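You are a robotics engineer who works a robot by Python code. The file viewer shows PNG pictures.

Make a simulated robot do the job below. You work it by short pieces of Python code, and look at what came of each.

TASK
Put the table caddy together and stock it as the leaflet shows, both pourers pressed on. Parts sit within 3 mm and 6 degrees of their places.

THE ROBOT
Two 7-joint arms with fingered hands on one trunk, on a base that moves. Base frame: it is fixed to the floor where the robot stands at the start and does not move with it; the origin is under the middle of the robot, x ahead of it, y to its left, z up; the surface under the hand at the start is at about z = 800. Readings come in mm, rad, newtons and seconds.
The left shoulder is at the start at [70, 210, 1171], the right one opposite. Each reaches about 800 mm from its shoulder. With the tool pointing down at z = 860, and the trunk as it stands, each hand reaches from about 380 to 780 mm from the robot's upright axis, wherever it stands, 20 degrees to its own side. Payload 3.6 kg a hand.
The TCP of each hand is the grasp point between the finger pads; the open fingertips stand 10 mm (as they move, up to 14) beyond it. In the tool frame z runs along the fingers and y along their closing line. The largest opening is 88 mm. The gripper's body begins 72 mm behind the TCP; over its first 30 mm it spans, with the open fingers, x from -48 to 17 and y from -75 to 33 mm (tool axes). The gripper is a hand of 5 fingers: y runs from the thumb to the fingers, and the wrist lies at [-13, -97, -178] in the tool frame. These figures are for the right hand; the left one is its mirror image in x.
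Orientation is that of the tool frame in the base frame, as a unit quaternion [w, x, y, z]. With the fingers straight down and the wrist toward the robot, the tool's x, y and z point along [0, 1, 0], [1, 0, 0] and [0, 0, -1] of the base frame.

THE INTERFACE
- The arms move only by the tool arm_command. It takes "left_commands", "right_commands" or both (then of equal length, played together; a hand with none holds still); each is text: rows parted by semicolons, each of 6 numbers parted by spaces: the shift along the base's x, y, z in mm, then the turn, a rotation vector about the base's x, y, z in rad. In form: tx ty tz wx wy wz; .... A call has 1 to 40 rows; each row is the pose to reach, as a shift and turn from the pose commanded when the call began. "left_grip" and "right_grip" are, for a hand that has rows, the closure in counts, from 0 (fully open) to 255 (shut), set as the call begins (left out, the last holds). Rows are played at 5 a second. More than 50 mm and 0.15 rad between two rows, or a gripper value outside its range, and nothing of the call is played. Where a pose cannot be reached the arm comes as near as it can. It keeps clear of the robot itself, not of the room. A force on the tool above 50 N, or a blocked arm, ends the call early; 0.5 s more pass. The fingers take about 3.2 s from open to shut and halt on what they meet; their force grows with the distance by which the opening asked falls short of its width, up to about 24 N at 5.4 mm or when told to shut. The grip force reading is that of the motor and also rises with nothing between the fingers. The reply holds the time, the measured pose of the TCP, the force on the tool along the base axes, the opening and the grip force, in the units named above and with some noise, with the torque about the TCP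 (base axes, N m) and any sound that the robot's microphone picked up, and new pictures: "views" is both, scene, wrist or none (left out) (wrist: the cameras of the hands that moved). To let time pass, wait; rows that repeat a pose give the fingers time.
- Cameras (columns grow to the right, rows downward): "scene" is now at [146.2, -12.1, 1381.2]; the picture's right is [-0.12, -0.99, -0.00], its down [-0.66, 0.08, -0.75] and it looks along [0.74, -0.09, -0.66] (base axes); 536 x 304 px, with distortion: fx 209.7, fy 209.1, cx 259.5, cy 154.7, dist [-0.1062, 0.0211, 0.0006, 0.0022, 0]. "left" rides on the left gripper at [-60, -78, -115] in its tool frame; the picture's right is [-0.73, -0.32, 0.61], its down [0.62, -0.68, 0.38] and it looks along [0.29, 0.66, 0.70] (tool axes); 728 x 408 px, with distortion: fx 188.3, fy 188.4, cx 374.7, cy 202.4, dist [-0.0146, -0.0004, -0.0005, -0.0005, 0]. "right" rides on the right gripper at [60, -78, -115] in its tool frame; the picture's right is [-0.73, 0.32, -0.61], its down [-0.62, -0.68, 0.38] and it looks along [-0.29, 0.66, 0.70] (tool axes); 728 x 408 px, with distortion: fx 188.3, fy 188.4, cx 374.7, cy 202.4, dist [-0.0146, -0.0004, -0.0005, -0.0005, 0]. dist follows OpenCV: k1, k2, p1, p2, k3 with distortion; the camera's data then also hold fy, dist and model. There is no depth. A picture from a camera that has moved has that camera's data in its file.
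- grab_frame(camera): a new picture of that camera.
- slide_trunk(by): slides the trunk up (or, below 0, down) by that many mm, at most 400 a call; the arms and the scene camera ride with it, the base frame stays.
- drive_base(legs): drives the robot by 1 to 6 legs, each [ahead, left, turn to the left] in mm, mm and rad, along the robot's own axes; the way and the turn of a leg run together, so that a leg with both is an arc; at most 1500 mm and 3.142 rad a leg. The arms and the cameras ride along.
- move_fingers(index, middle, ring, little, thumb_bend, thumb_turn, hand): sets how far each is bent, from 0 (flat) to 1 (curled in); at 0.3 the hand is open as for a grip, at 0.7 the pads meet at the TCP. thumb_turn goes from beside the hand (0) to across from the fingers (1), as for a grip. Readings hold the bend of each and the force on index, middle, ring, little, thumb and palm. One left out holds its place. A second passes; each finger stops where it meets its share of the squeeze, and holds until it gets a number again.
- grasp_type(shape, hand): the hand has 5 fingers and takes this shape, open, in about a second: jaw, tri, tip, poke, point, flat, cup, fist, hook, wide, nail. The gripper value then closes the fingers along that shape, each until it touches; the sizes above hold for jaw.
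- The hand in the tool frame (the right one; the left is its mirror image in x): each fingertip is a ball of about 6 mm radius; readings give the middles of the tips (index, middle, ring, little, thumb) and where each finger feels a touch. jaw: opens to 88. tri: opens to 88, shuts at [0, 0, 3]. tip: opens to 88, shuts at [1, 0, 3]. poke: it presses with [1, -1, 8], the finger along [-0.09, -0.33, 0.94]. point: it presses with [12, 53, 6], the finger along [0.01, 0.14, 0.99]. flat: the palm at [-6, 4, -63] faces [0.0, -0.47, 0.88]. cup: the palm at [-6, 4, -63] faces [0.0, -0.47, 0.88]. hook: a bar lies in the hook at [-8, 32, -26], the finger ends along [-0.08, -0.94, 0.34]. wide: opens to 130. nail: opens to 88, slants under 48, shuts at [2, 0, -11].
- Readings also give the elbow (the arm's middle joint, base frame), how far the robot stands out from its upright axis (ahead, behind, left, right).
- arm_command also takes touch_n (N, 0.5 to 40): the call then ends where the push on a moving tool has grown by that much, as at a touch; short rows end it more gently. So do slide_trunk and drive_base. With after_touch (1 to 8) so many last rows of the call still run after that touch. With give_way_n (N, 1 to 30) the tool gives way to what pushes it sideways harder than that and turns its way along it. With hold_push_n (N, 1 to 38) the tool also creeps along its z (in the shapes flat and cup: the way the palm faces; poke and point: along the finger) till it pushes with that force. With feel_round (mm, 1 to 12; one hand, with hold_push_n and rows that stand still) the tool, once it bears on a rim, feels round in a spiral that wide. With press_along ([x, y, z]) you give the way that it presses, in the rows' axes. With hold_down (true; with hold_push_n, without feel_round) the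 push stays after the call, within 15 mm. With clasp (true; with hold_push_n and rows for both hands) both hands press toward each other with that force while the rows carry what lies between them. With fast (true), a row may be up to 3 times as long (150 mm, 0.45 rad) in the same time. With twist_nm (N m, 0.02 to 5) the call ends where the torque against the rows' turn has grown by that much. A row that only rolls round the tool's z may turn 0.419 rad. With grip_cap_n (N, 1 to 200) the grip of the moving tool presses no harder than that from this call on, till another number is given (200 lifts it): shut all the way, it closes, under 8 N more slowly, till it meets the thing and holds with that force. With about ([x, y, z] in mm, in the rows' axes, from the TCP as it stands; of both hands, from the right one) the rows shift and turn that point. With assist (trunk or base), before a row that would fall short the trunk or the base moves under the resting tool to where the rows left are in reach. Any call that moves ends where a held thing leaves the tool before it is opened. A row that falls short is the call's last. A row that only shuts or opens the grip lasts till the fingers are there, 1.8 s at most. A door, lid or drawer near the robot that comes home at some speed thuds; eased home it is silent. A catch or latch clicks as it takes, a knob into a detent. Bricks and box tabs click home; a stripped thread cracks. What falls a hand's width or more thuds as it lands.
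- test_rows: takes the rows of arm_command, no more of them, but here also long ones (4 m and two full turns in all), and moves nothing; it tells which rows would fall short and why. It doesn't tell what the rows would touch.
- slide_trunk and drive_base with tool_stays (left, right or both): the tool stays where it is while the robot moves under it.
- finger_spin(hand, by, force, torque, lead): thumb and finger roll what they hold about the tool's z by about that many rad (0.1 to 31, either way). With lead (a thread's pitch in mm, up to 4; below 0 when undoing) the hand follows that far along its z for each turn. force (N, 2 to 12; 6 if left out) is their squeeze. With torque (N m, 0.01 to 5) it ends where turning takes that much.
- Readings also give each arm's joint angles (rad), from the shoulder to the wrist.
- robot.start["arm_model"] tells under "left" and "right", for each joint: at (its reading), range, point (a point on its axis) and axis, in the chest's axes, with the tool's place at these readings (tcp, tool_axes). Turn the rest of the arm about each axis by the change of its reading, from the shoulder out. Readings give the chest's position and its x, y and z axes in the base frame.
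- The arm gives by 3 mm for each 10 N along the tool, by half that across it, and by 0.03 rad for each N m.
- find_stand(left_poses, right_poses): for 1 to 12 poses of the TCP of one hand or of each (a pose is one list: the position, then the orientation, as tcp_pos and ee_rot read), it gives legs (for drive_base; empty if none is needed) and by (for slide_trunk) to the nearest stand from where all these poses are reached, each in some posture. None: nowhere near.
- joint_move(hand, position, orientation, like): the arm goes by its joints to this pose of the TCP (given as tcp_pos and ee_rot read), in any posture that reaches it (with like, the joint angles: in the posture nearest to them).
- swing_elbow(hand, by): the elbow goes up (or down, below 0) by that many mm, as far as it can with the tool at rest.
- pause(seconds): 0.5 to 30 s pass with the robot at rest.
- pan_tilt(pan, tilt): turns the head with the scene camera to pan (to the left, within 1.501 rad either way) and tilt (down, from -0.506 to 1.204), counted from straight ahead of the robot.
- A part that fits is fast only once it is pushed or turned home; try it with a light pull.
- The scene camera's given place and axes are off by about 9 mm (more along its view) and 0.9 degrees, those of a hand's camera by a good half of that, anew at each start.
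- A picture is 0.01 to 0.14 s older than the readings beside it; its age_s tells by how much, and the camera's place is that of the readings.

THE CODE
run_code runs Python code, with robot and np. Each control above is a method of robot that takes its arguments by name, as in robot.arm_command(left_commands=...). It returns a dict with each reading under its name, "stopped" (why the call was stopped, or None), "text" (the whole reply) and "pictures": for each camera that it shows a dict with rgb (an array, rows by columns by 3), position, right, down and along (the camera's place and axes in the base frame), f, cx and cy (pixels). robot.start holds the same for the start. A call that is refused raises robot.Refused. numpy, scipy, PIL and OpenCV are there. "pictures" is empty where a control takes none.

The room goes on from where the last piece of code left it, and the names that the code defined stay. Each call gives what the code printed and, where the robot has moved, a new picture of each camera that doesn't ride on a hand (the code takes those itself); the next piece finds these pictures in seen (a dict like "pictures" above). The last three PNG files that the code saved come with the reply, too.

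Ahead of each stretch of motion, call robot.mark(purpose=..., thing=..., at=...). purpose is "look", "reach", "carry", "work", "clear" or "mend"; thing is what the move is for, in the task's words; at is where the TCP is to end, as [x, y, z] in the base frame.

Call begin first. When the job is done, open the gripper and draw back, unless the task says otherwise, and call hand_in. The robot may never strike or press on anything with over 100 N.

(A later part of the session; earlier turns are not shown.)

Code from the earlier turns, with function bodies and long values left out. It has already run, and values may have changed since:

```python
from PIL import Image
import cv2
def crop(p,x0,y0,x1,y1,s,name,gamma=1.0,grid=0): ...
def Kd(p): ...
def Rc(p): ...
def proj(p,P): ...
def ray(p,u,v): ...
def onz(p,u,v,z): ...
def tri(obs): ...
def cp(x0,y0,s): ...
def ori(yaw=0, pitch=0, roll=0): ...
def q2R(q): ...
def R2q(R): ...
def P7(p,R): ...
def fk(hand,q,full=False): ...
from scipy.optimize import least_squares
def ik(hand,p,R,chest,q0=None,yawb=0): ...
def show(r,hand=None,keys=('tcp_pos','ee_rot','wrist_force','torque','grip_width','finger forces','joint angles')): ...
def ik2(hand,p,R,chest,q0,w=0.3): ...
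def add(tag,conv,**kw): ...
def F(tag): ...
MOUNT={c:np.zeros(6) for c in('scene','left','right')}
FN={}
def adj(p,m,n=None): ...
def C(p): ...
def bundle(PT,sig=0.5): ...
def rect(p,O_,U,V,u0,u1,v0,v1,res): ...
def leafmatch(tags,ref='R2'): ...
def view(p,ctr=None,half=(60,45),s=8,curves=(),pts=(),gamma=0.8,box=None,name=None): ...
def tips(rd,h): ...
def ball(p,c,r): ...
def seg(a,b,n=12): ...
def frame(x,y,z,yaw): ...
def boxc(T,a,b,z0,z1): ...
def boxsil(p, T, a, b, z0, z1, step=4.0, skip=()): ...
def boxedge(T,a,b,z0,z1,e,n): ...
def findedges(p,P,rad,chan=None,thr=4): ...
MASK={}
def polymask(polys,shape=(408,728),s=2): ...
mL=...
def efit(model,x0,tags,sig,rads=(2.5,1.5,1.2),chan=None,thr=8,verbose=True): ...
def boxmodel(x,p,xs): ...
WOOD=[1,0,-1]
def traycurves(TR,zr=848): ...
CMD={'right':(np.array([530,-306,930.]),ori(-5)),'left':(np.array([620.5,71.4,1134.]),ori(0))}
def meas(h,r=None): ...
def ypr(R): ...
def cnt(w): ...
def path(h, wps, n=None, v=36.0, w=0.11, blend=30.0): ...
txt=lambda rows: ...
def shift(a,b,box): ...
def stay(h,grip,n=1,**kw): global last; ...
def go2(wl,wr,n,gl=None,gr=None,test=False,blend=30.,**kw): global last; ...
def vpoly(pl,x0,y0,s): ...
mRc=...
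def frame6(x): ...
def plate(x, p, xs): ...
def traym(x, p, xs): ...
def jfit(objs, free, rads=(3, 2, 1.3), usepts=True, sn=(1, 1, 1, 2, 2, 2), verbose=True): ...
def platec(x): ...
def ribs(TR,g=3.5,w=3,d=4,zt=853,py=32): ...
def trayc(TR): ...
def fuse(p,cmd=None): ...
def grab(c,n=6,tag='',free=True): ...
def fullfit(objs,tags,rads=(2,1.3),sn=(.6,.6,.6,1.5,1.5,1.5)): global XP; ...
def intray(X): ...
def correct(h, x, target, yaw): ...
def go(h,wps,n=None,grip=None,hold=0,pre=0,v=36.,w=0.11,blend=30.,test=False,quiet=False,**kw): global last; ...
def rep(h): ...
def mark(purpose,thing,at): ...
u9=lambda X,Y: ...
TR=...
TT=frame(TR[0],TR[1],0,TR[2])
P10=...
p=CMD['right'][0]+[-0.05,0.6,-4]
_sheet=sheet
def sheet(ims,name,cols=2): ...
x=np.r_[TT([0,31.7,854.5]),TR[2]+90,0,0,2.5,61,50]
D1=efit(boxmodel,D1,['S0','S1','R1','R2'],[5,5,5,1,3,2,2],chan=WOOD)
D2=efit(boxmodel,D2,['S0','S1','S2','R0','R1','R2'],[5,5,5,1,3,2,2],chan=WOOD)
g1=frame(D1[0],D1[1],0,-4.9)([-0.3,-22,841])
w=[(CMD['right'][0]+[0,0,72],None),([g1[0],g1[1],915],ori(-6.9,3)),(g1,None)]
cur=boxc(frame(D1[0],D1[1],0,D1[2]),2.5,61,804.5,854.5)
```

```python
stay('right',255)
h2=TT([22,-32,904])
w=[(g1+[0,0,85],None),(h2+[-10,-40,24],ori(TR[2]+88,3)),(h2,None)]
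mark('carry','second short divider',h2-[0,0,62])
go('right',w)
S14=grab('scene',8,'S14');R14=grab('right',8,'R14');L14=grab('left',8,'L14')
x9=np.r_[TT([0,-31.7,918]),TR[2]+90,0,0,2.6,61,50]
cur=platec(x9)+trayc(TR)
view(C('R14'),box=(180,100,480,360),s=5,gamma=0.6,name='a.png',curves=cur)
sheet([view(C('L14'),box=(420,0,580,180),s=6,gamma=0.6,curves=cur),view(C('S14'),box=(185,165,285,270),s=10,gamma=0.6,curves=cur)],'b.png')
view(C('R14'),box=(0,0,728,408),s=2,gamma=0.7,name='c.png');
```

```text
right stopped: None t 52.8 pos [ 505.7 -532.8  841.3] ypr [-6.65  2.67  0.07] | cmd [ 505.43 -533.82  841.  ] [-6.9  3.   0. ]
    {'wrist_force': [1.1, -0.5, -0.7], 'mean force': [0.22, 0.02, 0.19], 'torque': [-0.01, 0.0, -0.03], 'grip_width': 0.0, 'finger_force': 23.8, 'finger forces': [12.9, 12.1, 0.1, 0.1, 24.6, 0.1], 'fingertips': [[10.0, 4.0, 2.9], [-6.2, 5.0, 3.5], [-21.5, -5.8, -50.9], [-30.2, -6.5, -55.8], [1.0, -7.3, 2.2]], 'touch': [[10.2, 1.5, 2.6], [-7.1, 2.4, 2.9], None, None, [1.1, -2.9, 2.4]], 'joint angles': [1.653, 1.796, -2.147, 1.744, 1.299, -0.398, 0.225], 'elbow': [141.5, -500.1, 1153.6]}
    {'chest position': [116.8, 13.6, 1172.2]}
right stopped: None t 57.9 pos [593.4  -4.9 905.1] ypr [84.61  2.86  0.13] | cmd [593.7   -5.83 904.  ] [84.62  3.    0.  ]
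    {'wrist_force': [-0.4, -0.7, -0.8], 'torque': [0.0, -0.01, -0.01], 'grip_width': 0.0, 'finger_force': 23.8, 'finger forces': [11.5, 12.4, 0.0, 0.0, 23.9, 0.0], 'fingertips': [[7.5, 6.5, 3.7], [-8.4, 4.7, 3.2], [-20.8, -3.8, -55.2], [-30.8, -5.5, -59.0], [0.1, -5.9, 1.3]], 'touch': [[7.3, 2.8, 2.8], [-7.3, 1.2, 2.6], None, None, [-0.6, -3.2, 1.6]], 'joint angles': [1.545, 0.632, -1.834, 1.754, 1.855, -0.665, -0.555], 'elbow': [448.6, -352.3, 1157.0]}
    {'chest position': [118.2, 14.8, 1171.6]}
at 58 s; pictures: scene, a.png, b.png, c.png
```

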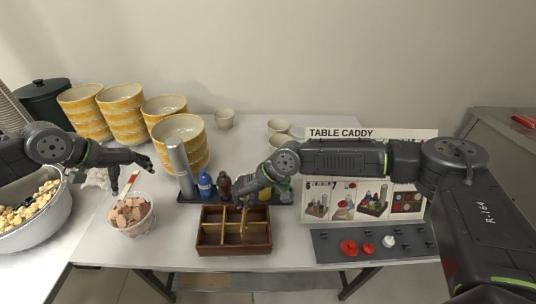

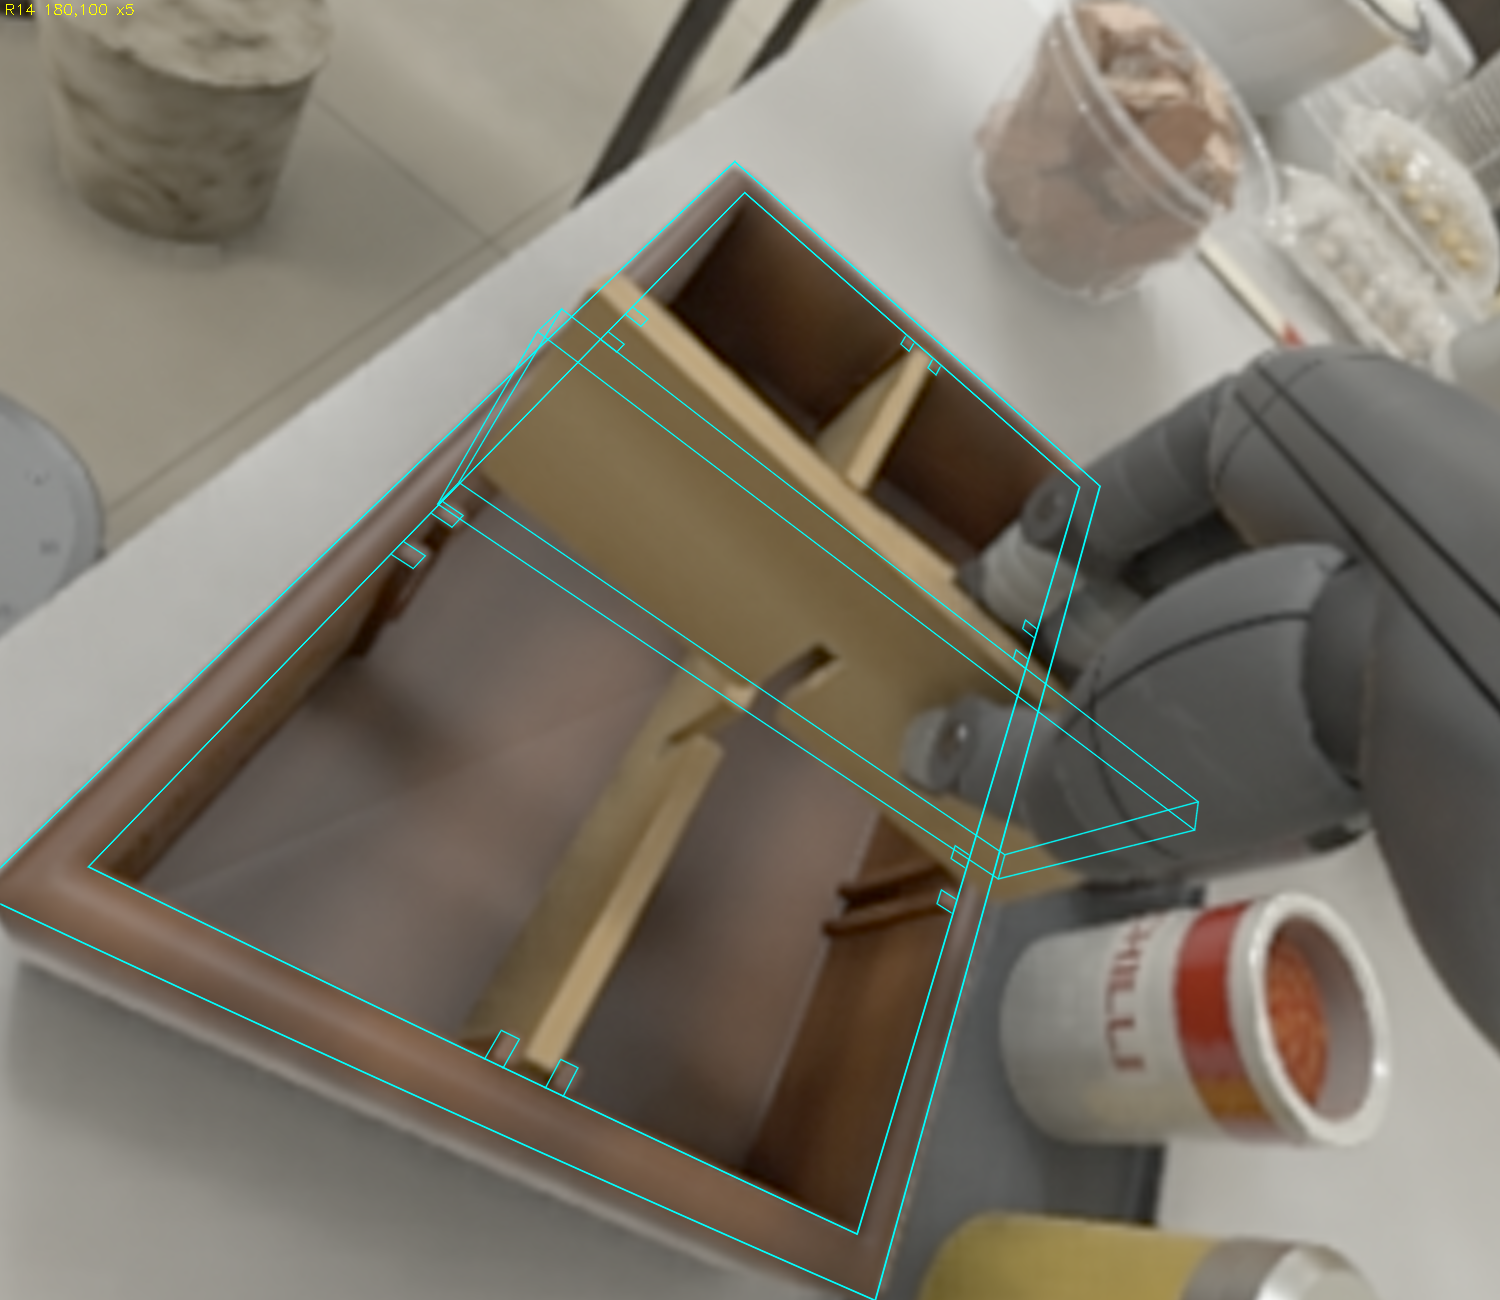

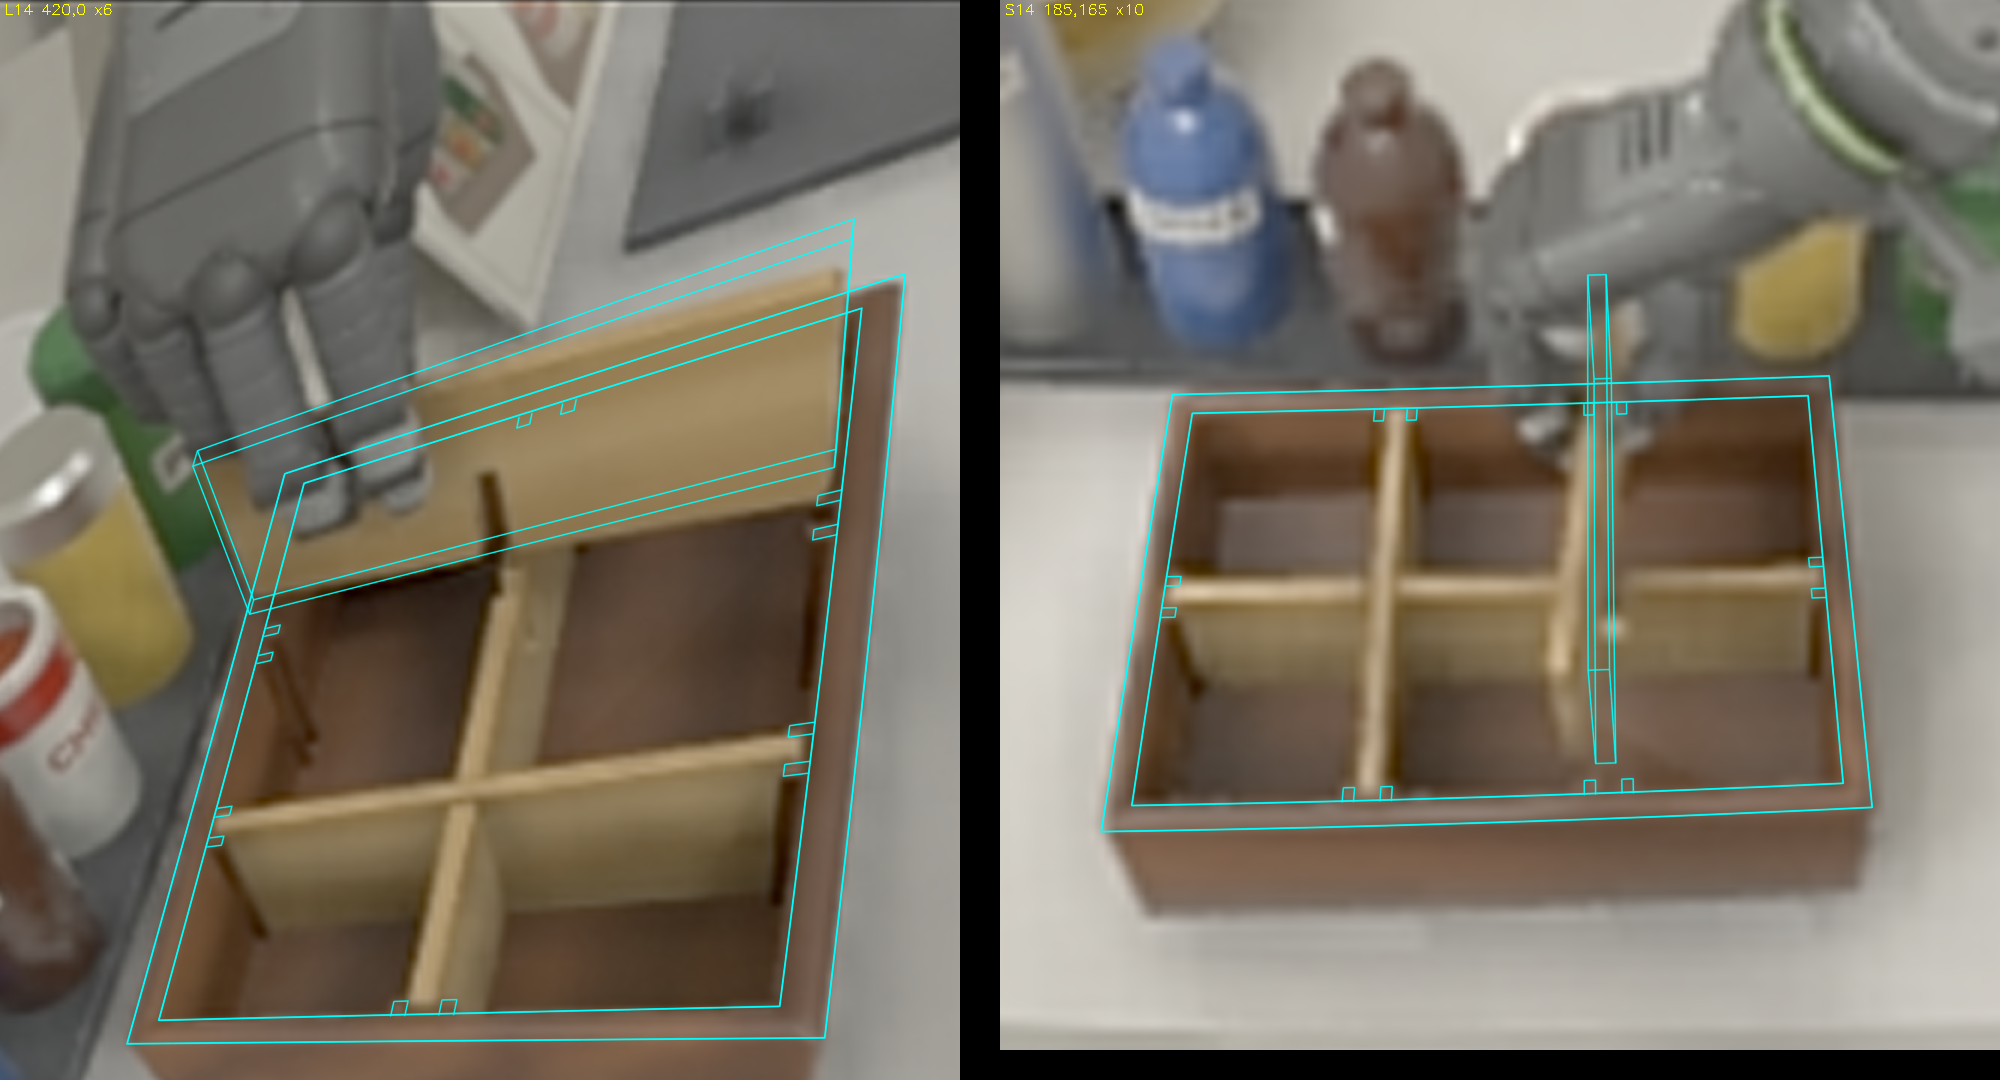

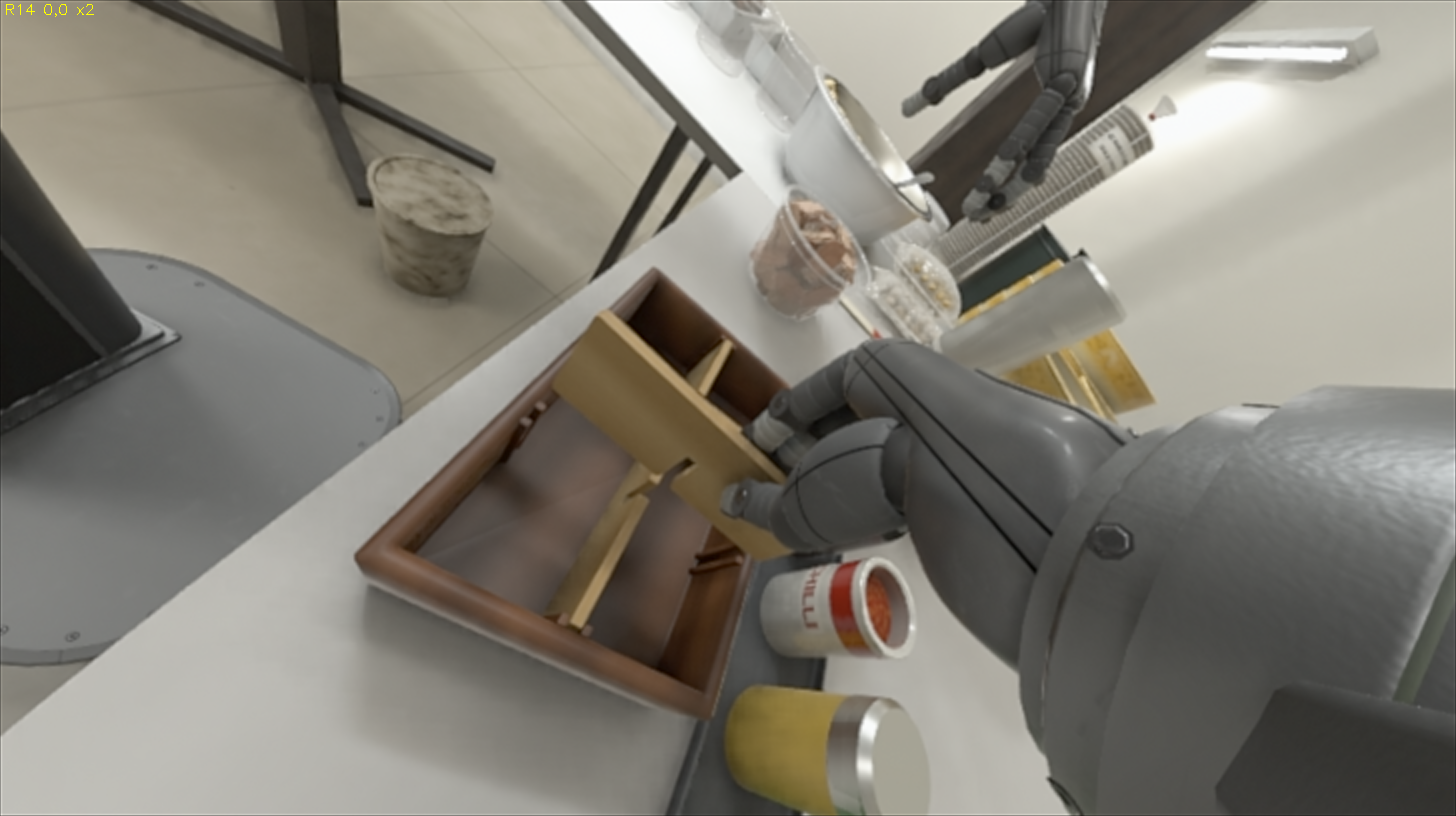

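```python
mL14=mL|polymask([vpoly([(120,0),(440,0),(415,240),(435,500),(330,540),(250,500),(200,430),(130,420),(65,300)],420,0,6)])
mS14=polymask([vpoly([(720,0),(1000,0),(1000,350),(740,260),(690,420),(640,450),(560,470),(490,400),(470,220),(530,100)],185,165,10)],(304,536))
def fitplate(n,x0,mLx,mSx):
    tg=[f'R{n}',f'L{n}',f'S{n}']
    for t,m in zip(tg,(mRc,mLx,mSx)):
        hull=cv2.convexHull(np.round(proj(C(t),np.vstack(platec(x0)))*2).astype(np.int32))[:,0]
        MASK[t]=m|polymask([hull],m.shape)
    jfit([dict(model=traym,x=TR,sig=[.01]*8,tags=tg)],tg,rads=(3,2,1.3),sn=(.8,.8,.8,2,2,2))
    for t,m in zip(tg,(mRc,mLx,mSx)): MASK[t]=m
    P,=jfit([dict(model=plate,x=x0,sig=[5,5,5,5,5,5,.2,.5,.5],tags=tg,chan=[0.3,1,-0.9])],[],rads=(4,3,2,1.3))
    print(intray(P[:3]),P[3]-90-TR[2])
    cur=platec(P)+trayc(TR)
    view(C(tg[0]),box=(180,100,480,360),s=5,gamma=0.6,name='a.png',curves=cur)
    sheet([view(C(tg[1]),box=(420,0,580,180),s=6,gamma=0.6,curves=cur),view(C(tg[2]),box=(185,165,285,270),s=10,gamma=0.6,curves=cur)],'b.png')
    return P
P14=fitplate(14,np.r_[TT([0,-27.5,917]),TR[2]+84,1,0,2.55,61.2,50],mL14,mS14)
```

```text
[573.62  27.41  -3.38  69.5  101.29 797.68 853.59   7.07]
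{'R14': [0.2, 0.3, -0.6, 2.1, -0.6, -0.3], 'L14': [-0.4, 0.1, -0.6, -1.2, 0.8, -1.5], 'S14': [-0.4, -0.3, 0.7, -0.6, -0.9, -0.3]}
{(0, 'R14'): (106, 0.12), (0, 'L14'): (126, 0.17), (0, 'S14'): (158, 0.18)}
[572.47  -0.28 918.73  79.79   2.77  -0.05   2.53  61.5   50.24]
{}
{(0, 'R14'): (47, 0.17), (0, 'L14'): (68, 0.17), (0, 'S14'): (39, 0.18)}
[  0.49 -27.71 918.73] -6.833373137686791
at 58 s; pictures: a.png, b.png
```

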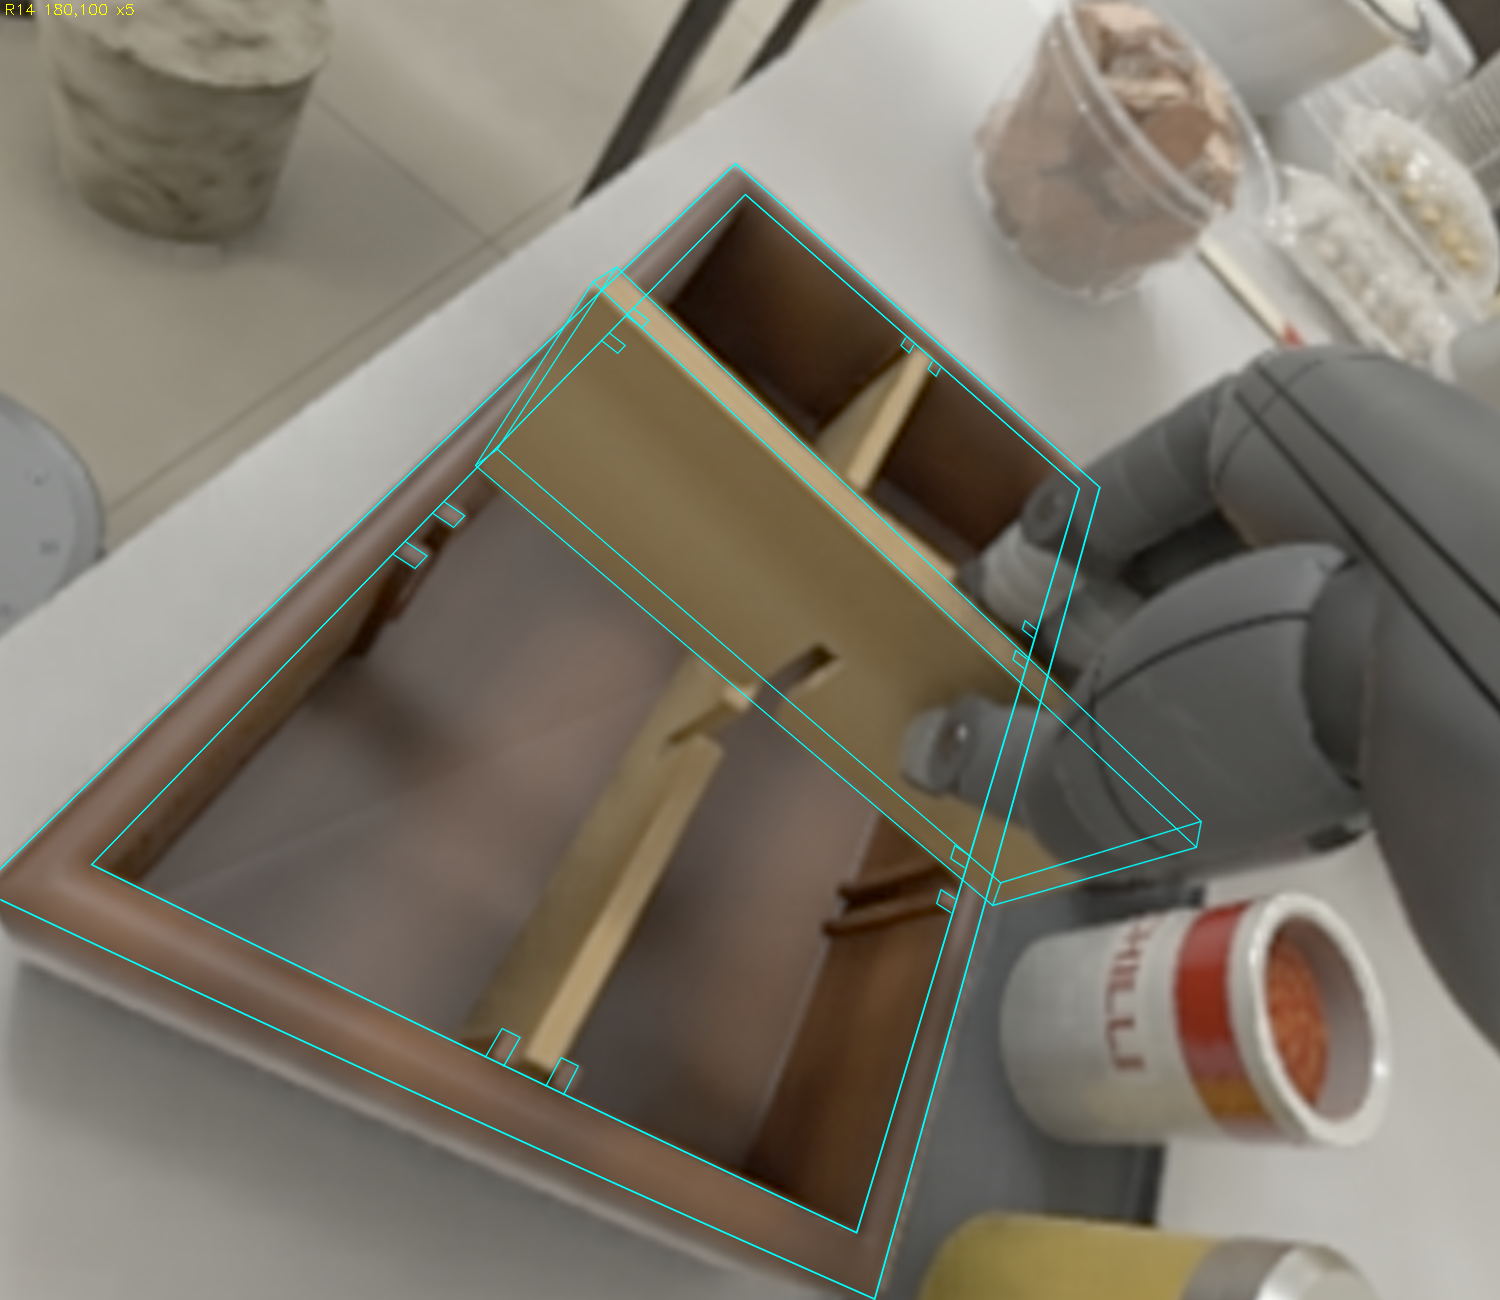

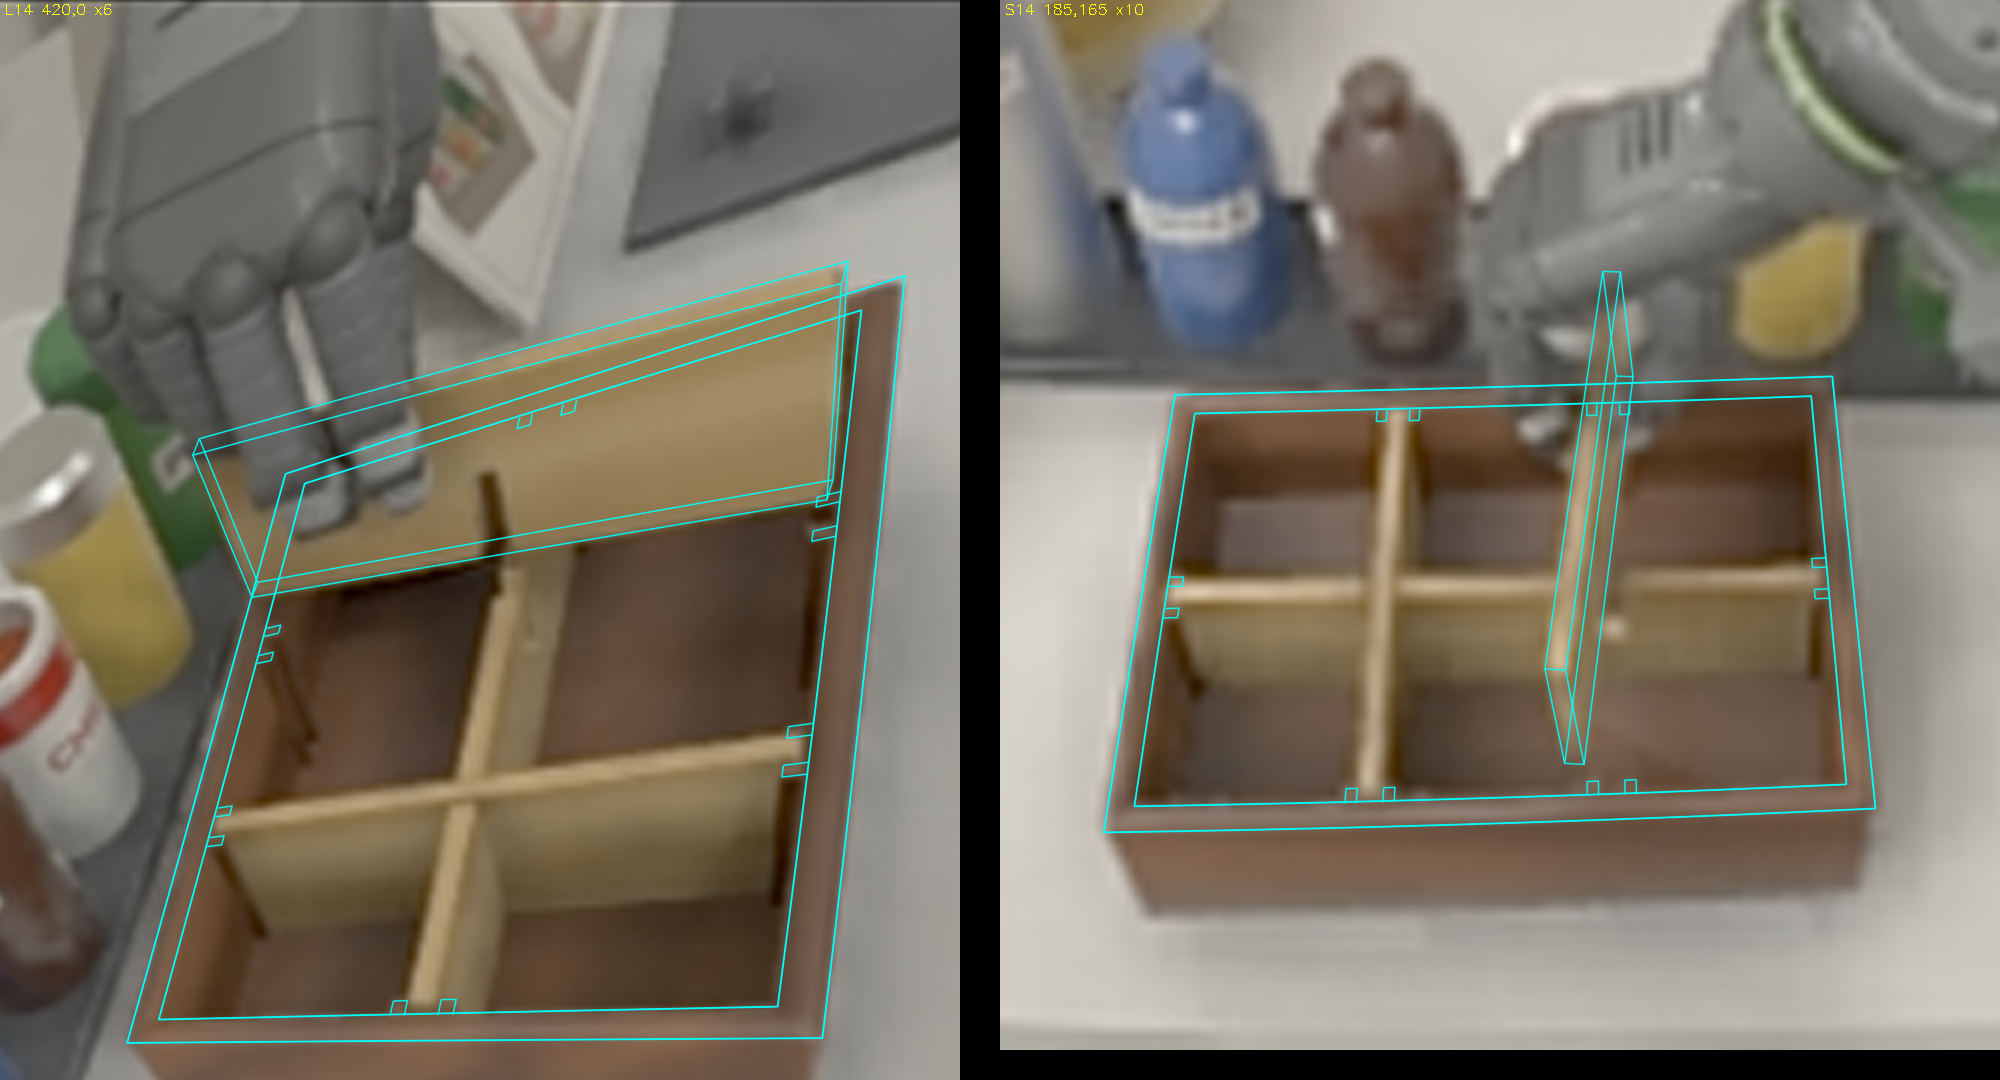

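```python
p,R=correct('right',P14,TT([0,-31.7,908.5]),TR[2]+90);print(p,ypr(R))
go('right',[(p,R)],n=4)
S15=grab('scene',8,'S15');R15=grab('right',8,'R15');L15=grab('left',8,'L15')
P15=fitplate(15,np.r_[TT([0,-31.7,908.5]),TR[2]+90,0,0,2.55,61.2,50],mL14,mS14)
```

```text
[593.51  -6.51 893.69] [91.47  5.76 -0.19]
right stopped: None t 60.0 pos [594.6  -6.3 894.2] ypr [91.26  5.73 -0.06] | cmd [593.51  -6.51 893.69] [91.47  5.76 -0.19]
    {'wrist_force': [0.8, -0.1, -0.3], 'torque': [0.01, -0.02, 0.0], 'grip_width': 0.0, 'finger_force': 23.7, 'finger forces': [10.3, 13.1, 0.0, 0.1, 23.4, 0.0], 'fingertips': [[4.5, 6.5, 3.1], [-8.4, 4.7, 3.2], [-20.8, -3.8, -55.2], [-30.8, -5.5, -59.0], [-1.3, -6.5, 2.6]], 'touch': [[4.2, 3.0, 3.2], [-7.6, 0.9, 2.5], None, None, [-1.1, -3.4, 2.1]], 'joint angles': [1.449, 0.639, -1.751, 1.688, 1.97, -0.726, -0.812], 'elbow': [448.1, -356.0, 1133.5]}
    {'chest position': [118.3, 14.9, 1171.6]}
[573.62  27.41  -3.38  69.5  101.29 797.68 853.59   7.07]
{'R15': [-6.2, -1.1, -1.6, -0.6, 28.7, -13.9], 'L15': [-0.5, 0.2, -0.9, -1.0, 0.6, -1.5], 'S15': [-0.4, -0.2, 0.6, -0.4, -0.9, -0.3]}
{(0, 'R15'): (121, 0.13), (0, 'L15'): (122, 0.17), (0, 'S15'): (158, 0.18)}
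[572.34  -3.66 908.71  85.94   0.57  -0.83   2.56  61.4   49.9 ]
{}
{(0, 'R15'): (34, 0.13), (0, 'L15'): (71, 0.11), (0, 'S15'): (41, 0.11)}
[  0.56 -31.09 908.71] -0.6857852524892669
at 60 s; pictures: scene, a.png, b.png
```

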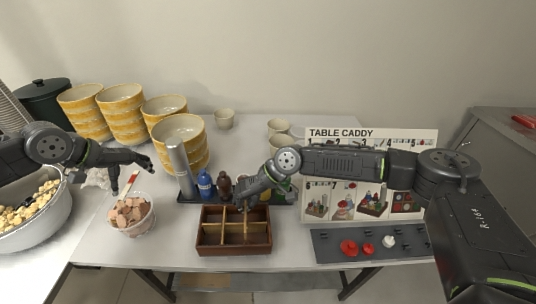

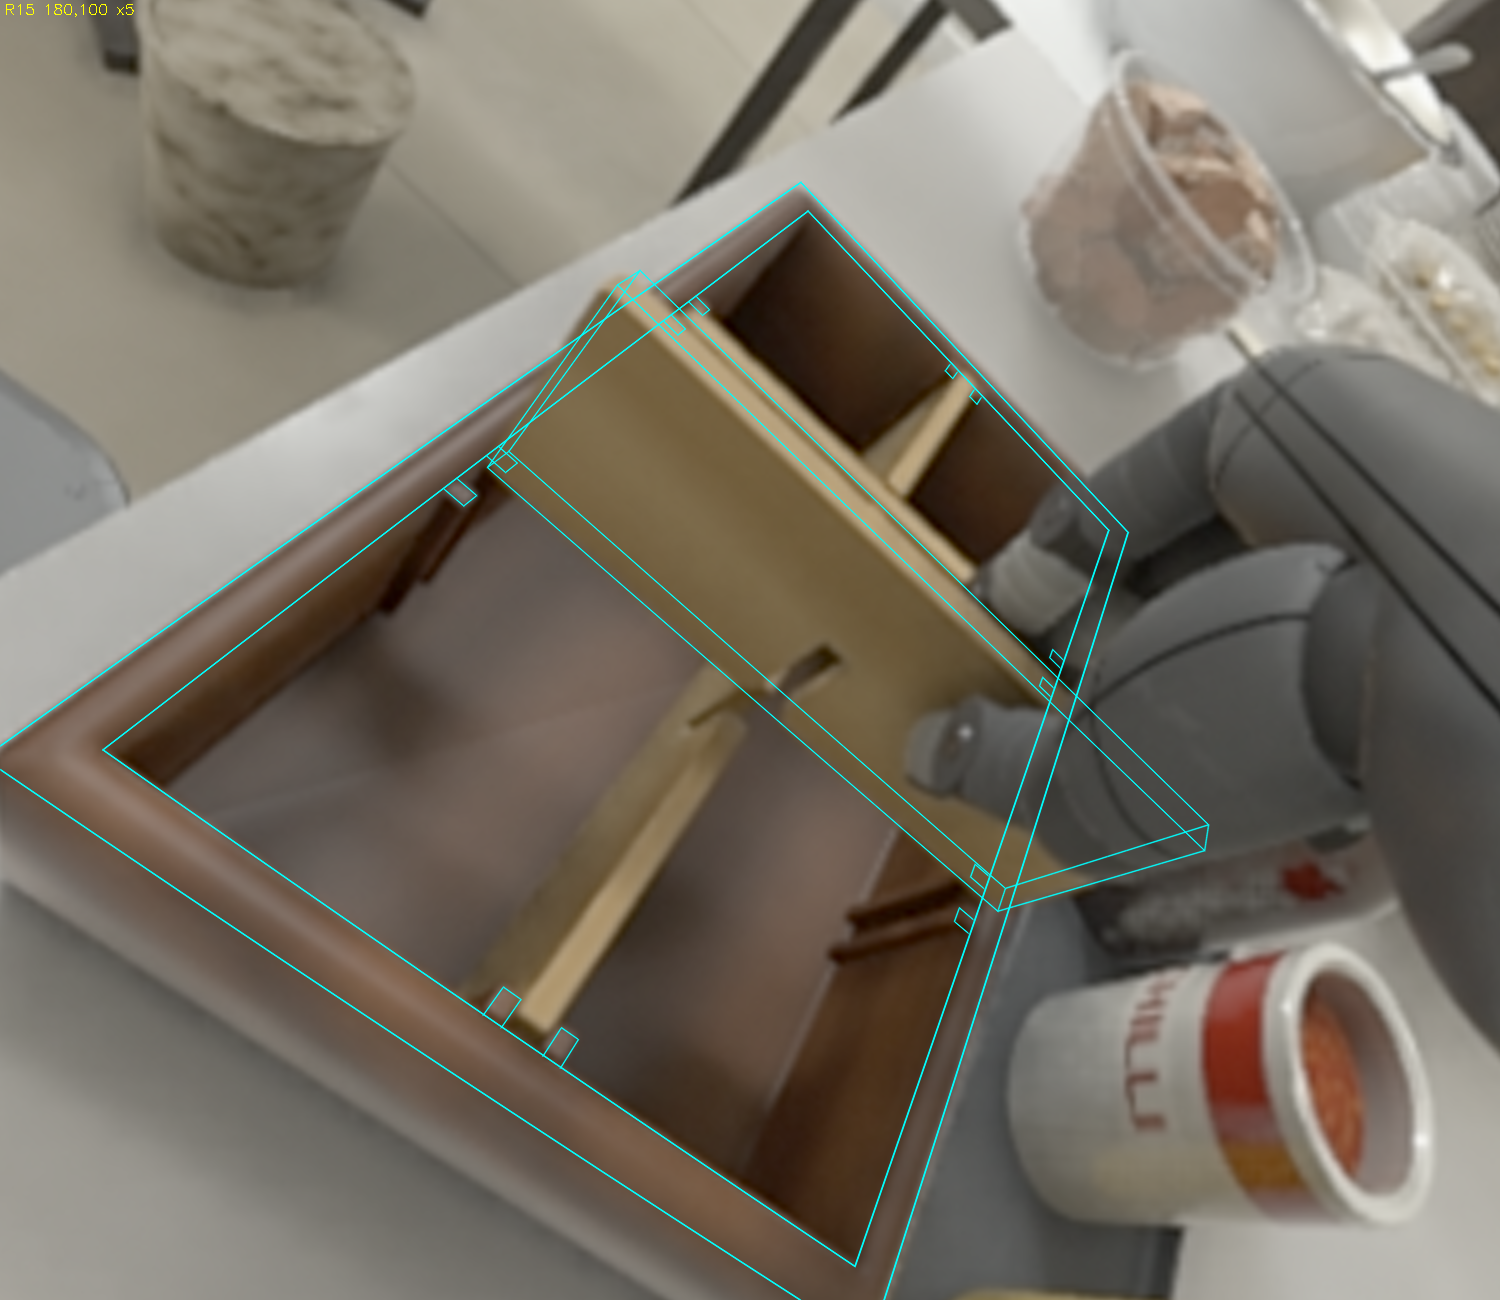

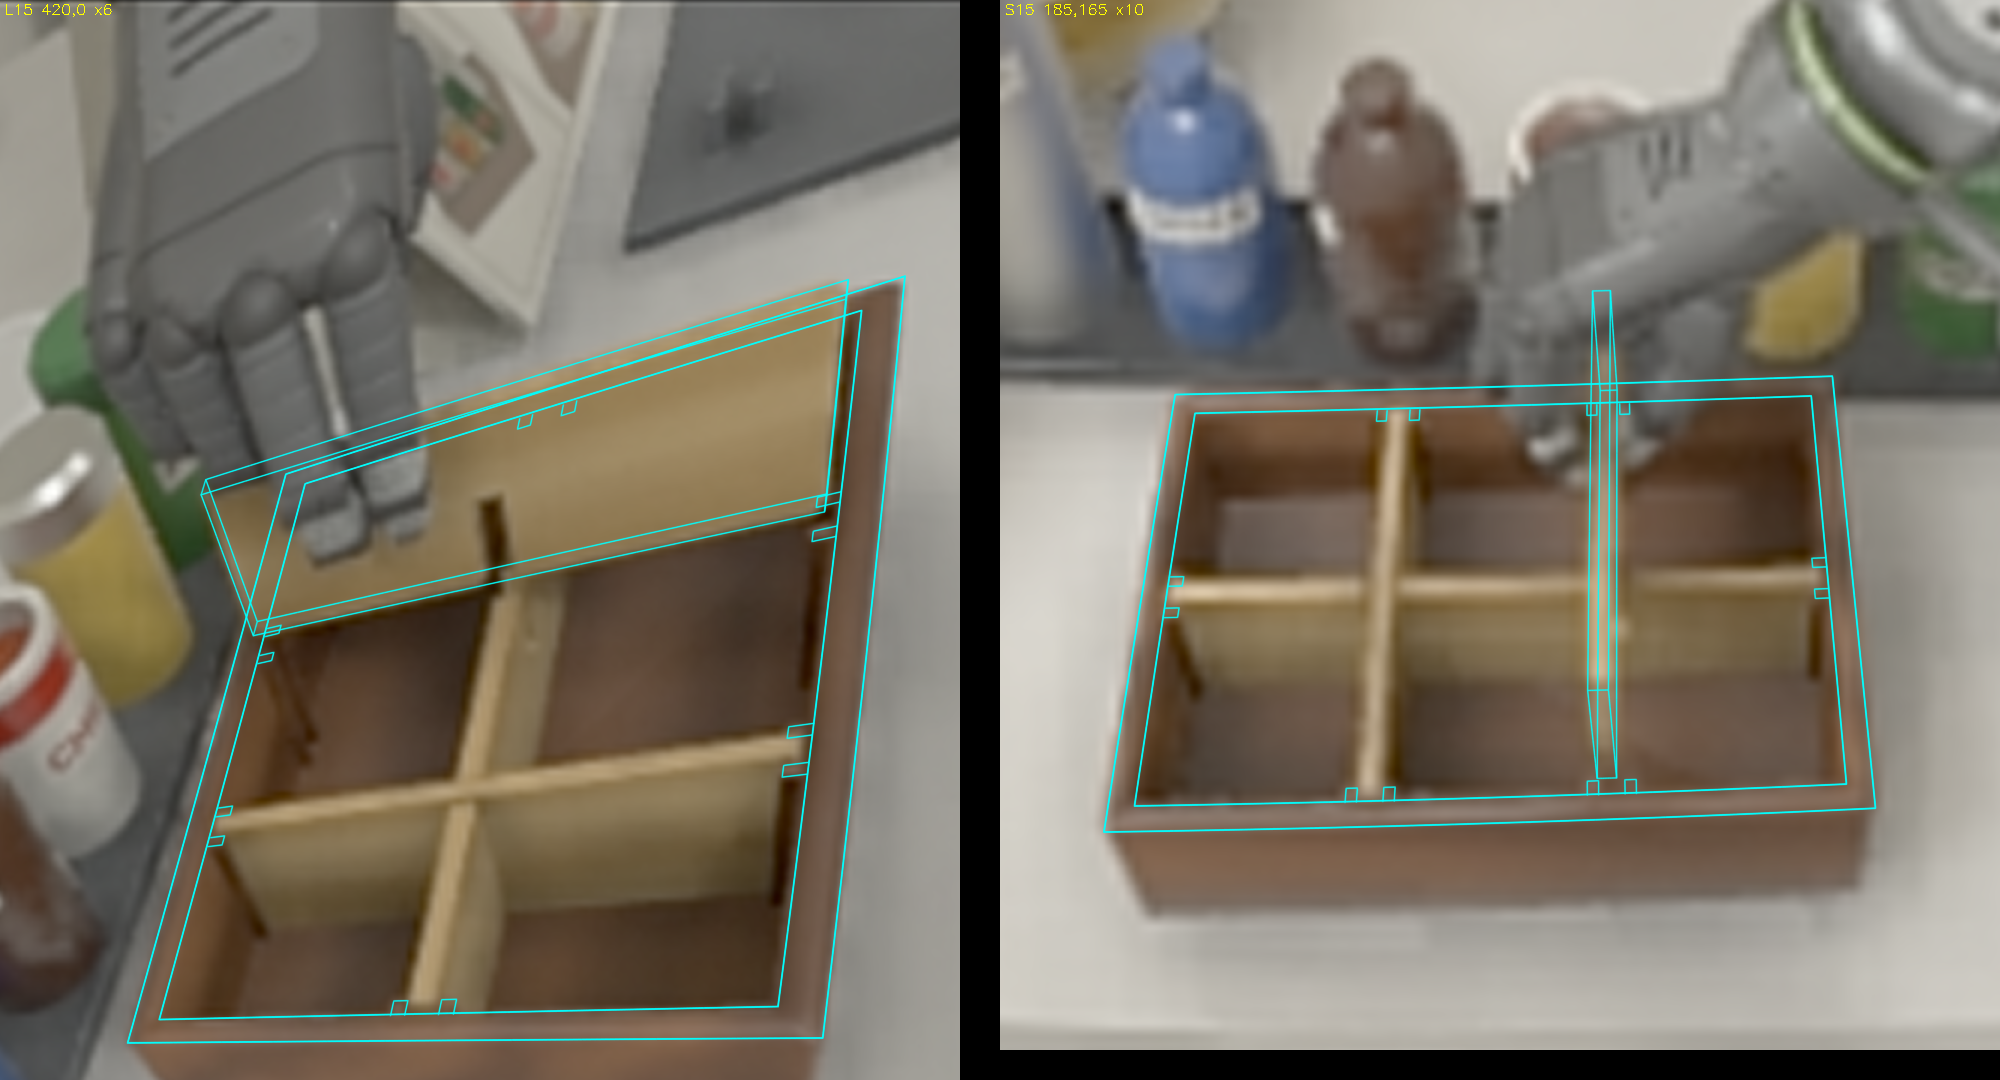

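```python
def jfit(objs,free,rads=(3,2,1.3),usepts=True,sn=(1,1,1,2,2,2),verbose=True):
    off=np.cumsum([0]+[len(o['x']) for o in objs]);N=off[-1]
    x=np.r_[np.concatenate([np.array(o['x'],float) for o in objs]),np.concatenate([FN.get(t,np.zeros(6)) for t in free]) if free else []]
    x0=x.copy();x0[N:]=0;sig=np.r_[np.concatenate([o['sig'] for o in objs]),np.tile(sn,len(free))]
    tags=sorted({t for o in objs for t in o['tags']}|set(free));fixed={t:C(t) for t in tags};raw={t:F(t) for t in free}
    def cams(x):
        c=dict(fixed)
        for i,t in enumerate(free): c[t]=adj(raw[t],MOUNT[raw[t]['cam']],x[N+6*i:N+6*i+6])
        return c
    for rad in rads:
        xs=x.copy();cs=cams(xs)
        obs={(i,t):[findedges(cs[t],P,rad,o.get('chan'),o.get('thr',6)) for P in o['model'](xs[off[i]:off[i+1]],cs[t],xs[off[i]:off[i+1]])] for i,o in enumerate(objs) for t in o['tags']}
        def res(x):
            c=cams(x);r={}
            for (i,t),ob in obs.items():
                Ps=objs[i]['model'](x[off[i]:off[i+1]],cs[t],xs[off[i]:off[i+1]])
                r[i,t]=np.sum((proj(c[t],np.vstack(Ps))-np.vstack([b[0] for b in ob]))*np.vstack([b[1] for b in ob]),1)[np.concatenate([b[2] for b in ob])]
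            return r
        def f(x):
            r=np.concatenate(list(res(x).values()))/(0.4*rad)
            return np.r_[np.sign(r)*np.sqrt(np.log1p(r*r)),(x-x0)/sig]
        x=least_squares(f,x,x_scale=np.minimum(sig,1),max_nfev=25).x
    for i,t in enumerate(free): FN[t]=x[N+6*i:N+6*i+6]
    out=[x[off[i]:off[i+1]] for i in range(len(objs))]
    if verbose:
        for o in out: print(o)
        print({t:FN[t].round(1).tolist() for t in free},{k:(len(r),round(float(np.median(np.abs(r))),2)) for k,r in res(x).items() if len(r)})
    return out
S16=grab('scene',8,'S16');R16=grab('right',8,'R16');L16=grab('left',8,'L16')
FN['R16']=FN['R14'].copy()
P16=fitplate(16,np.r_[TT([0,-31.7,908.5]),TR[2]+90,0,0,2.55,61.2,50],mL14,mS14)
print(shift('R15','R16',(325,220,355,250)),shift('R14','R15',(335,222,352,238)))
```

```text
[573.62  27.41  -3.38  69.5  101.29 797.68 853.59   7.07]
{'R16': [-0.6, 0.1, -0.9, 2.7, 3.1, 0.6], 'L16': [-0.2, 0.1, -0.5, -0.5, 0.2, -0.7], 'S16': [-0.3, -0.1, 0.4, -0.1, -1.0, -0.2]} {(0, 'R16'): (112, 0.17), (0, 'L16'): (121, 0.13), (0, 'S16'): (157, 0.18)}
[572.59  -3.69 908.52  85.39   0.21  -0.47   2.42  61.42  49.74]
{} {(0, 'R16'): (40, 0.14), (0, 'L16'): (71, 0.13), (0, 'S16'): (41, 0.15)}
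[  0.8  -31.11 908.52] -1.2344506543092697
[-0.01  0.  ] [1.38 0.37]
at 60 s; pictures: a.png, b.png
```

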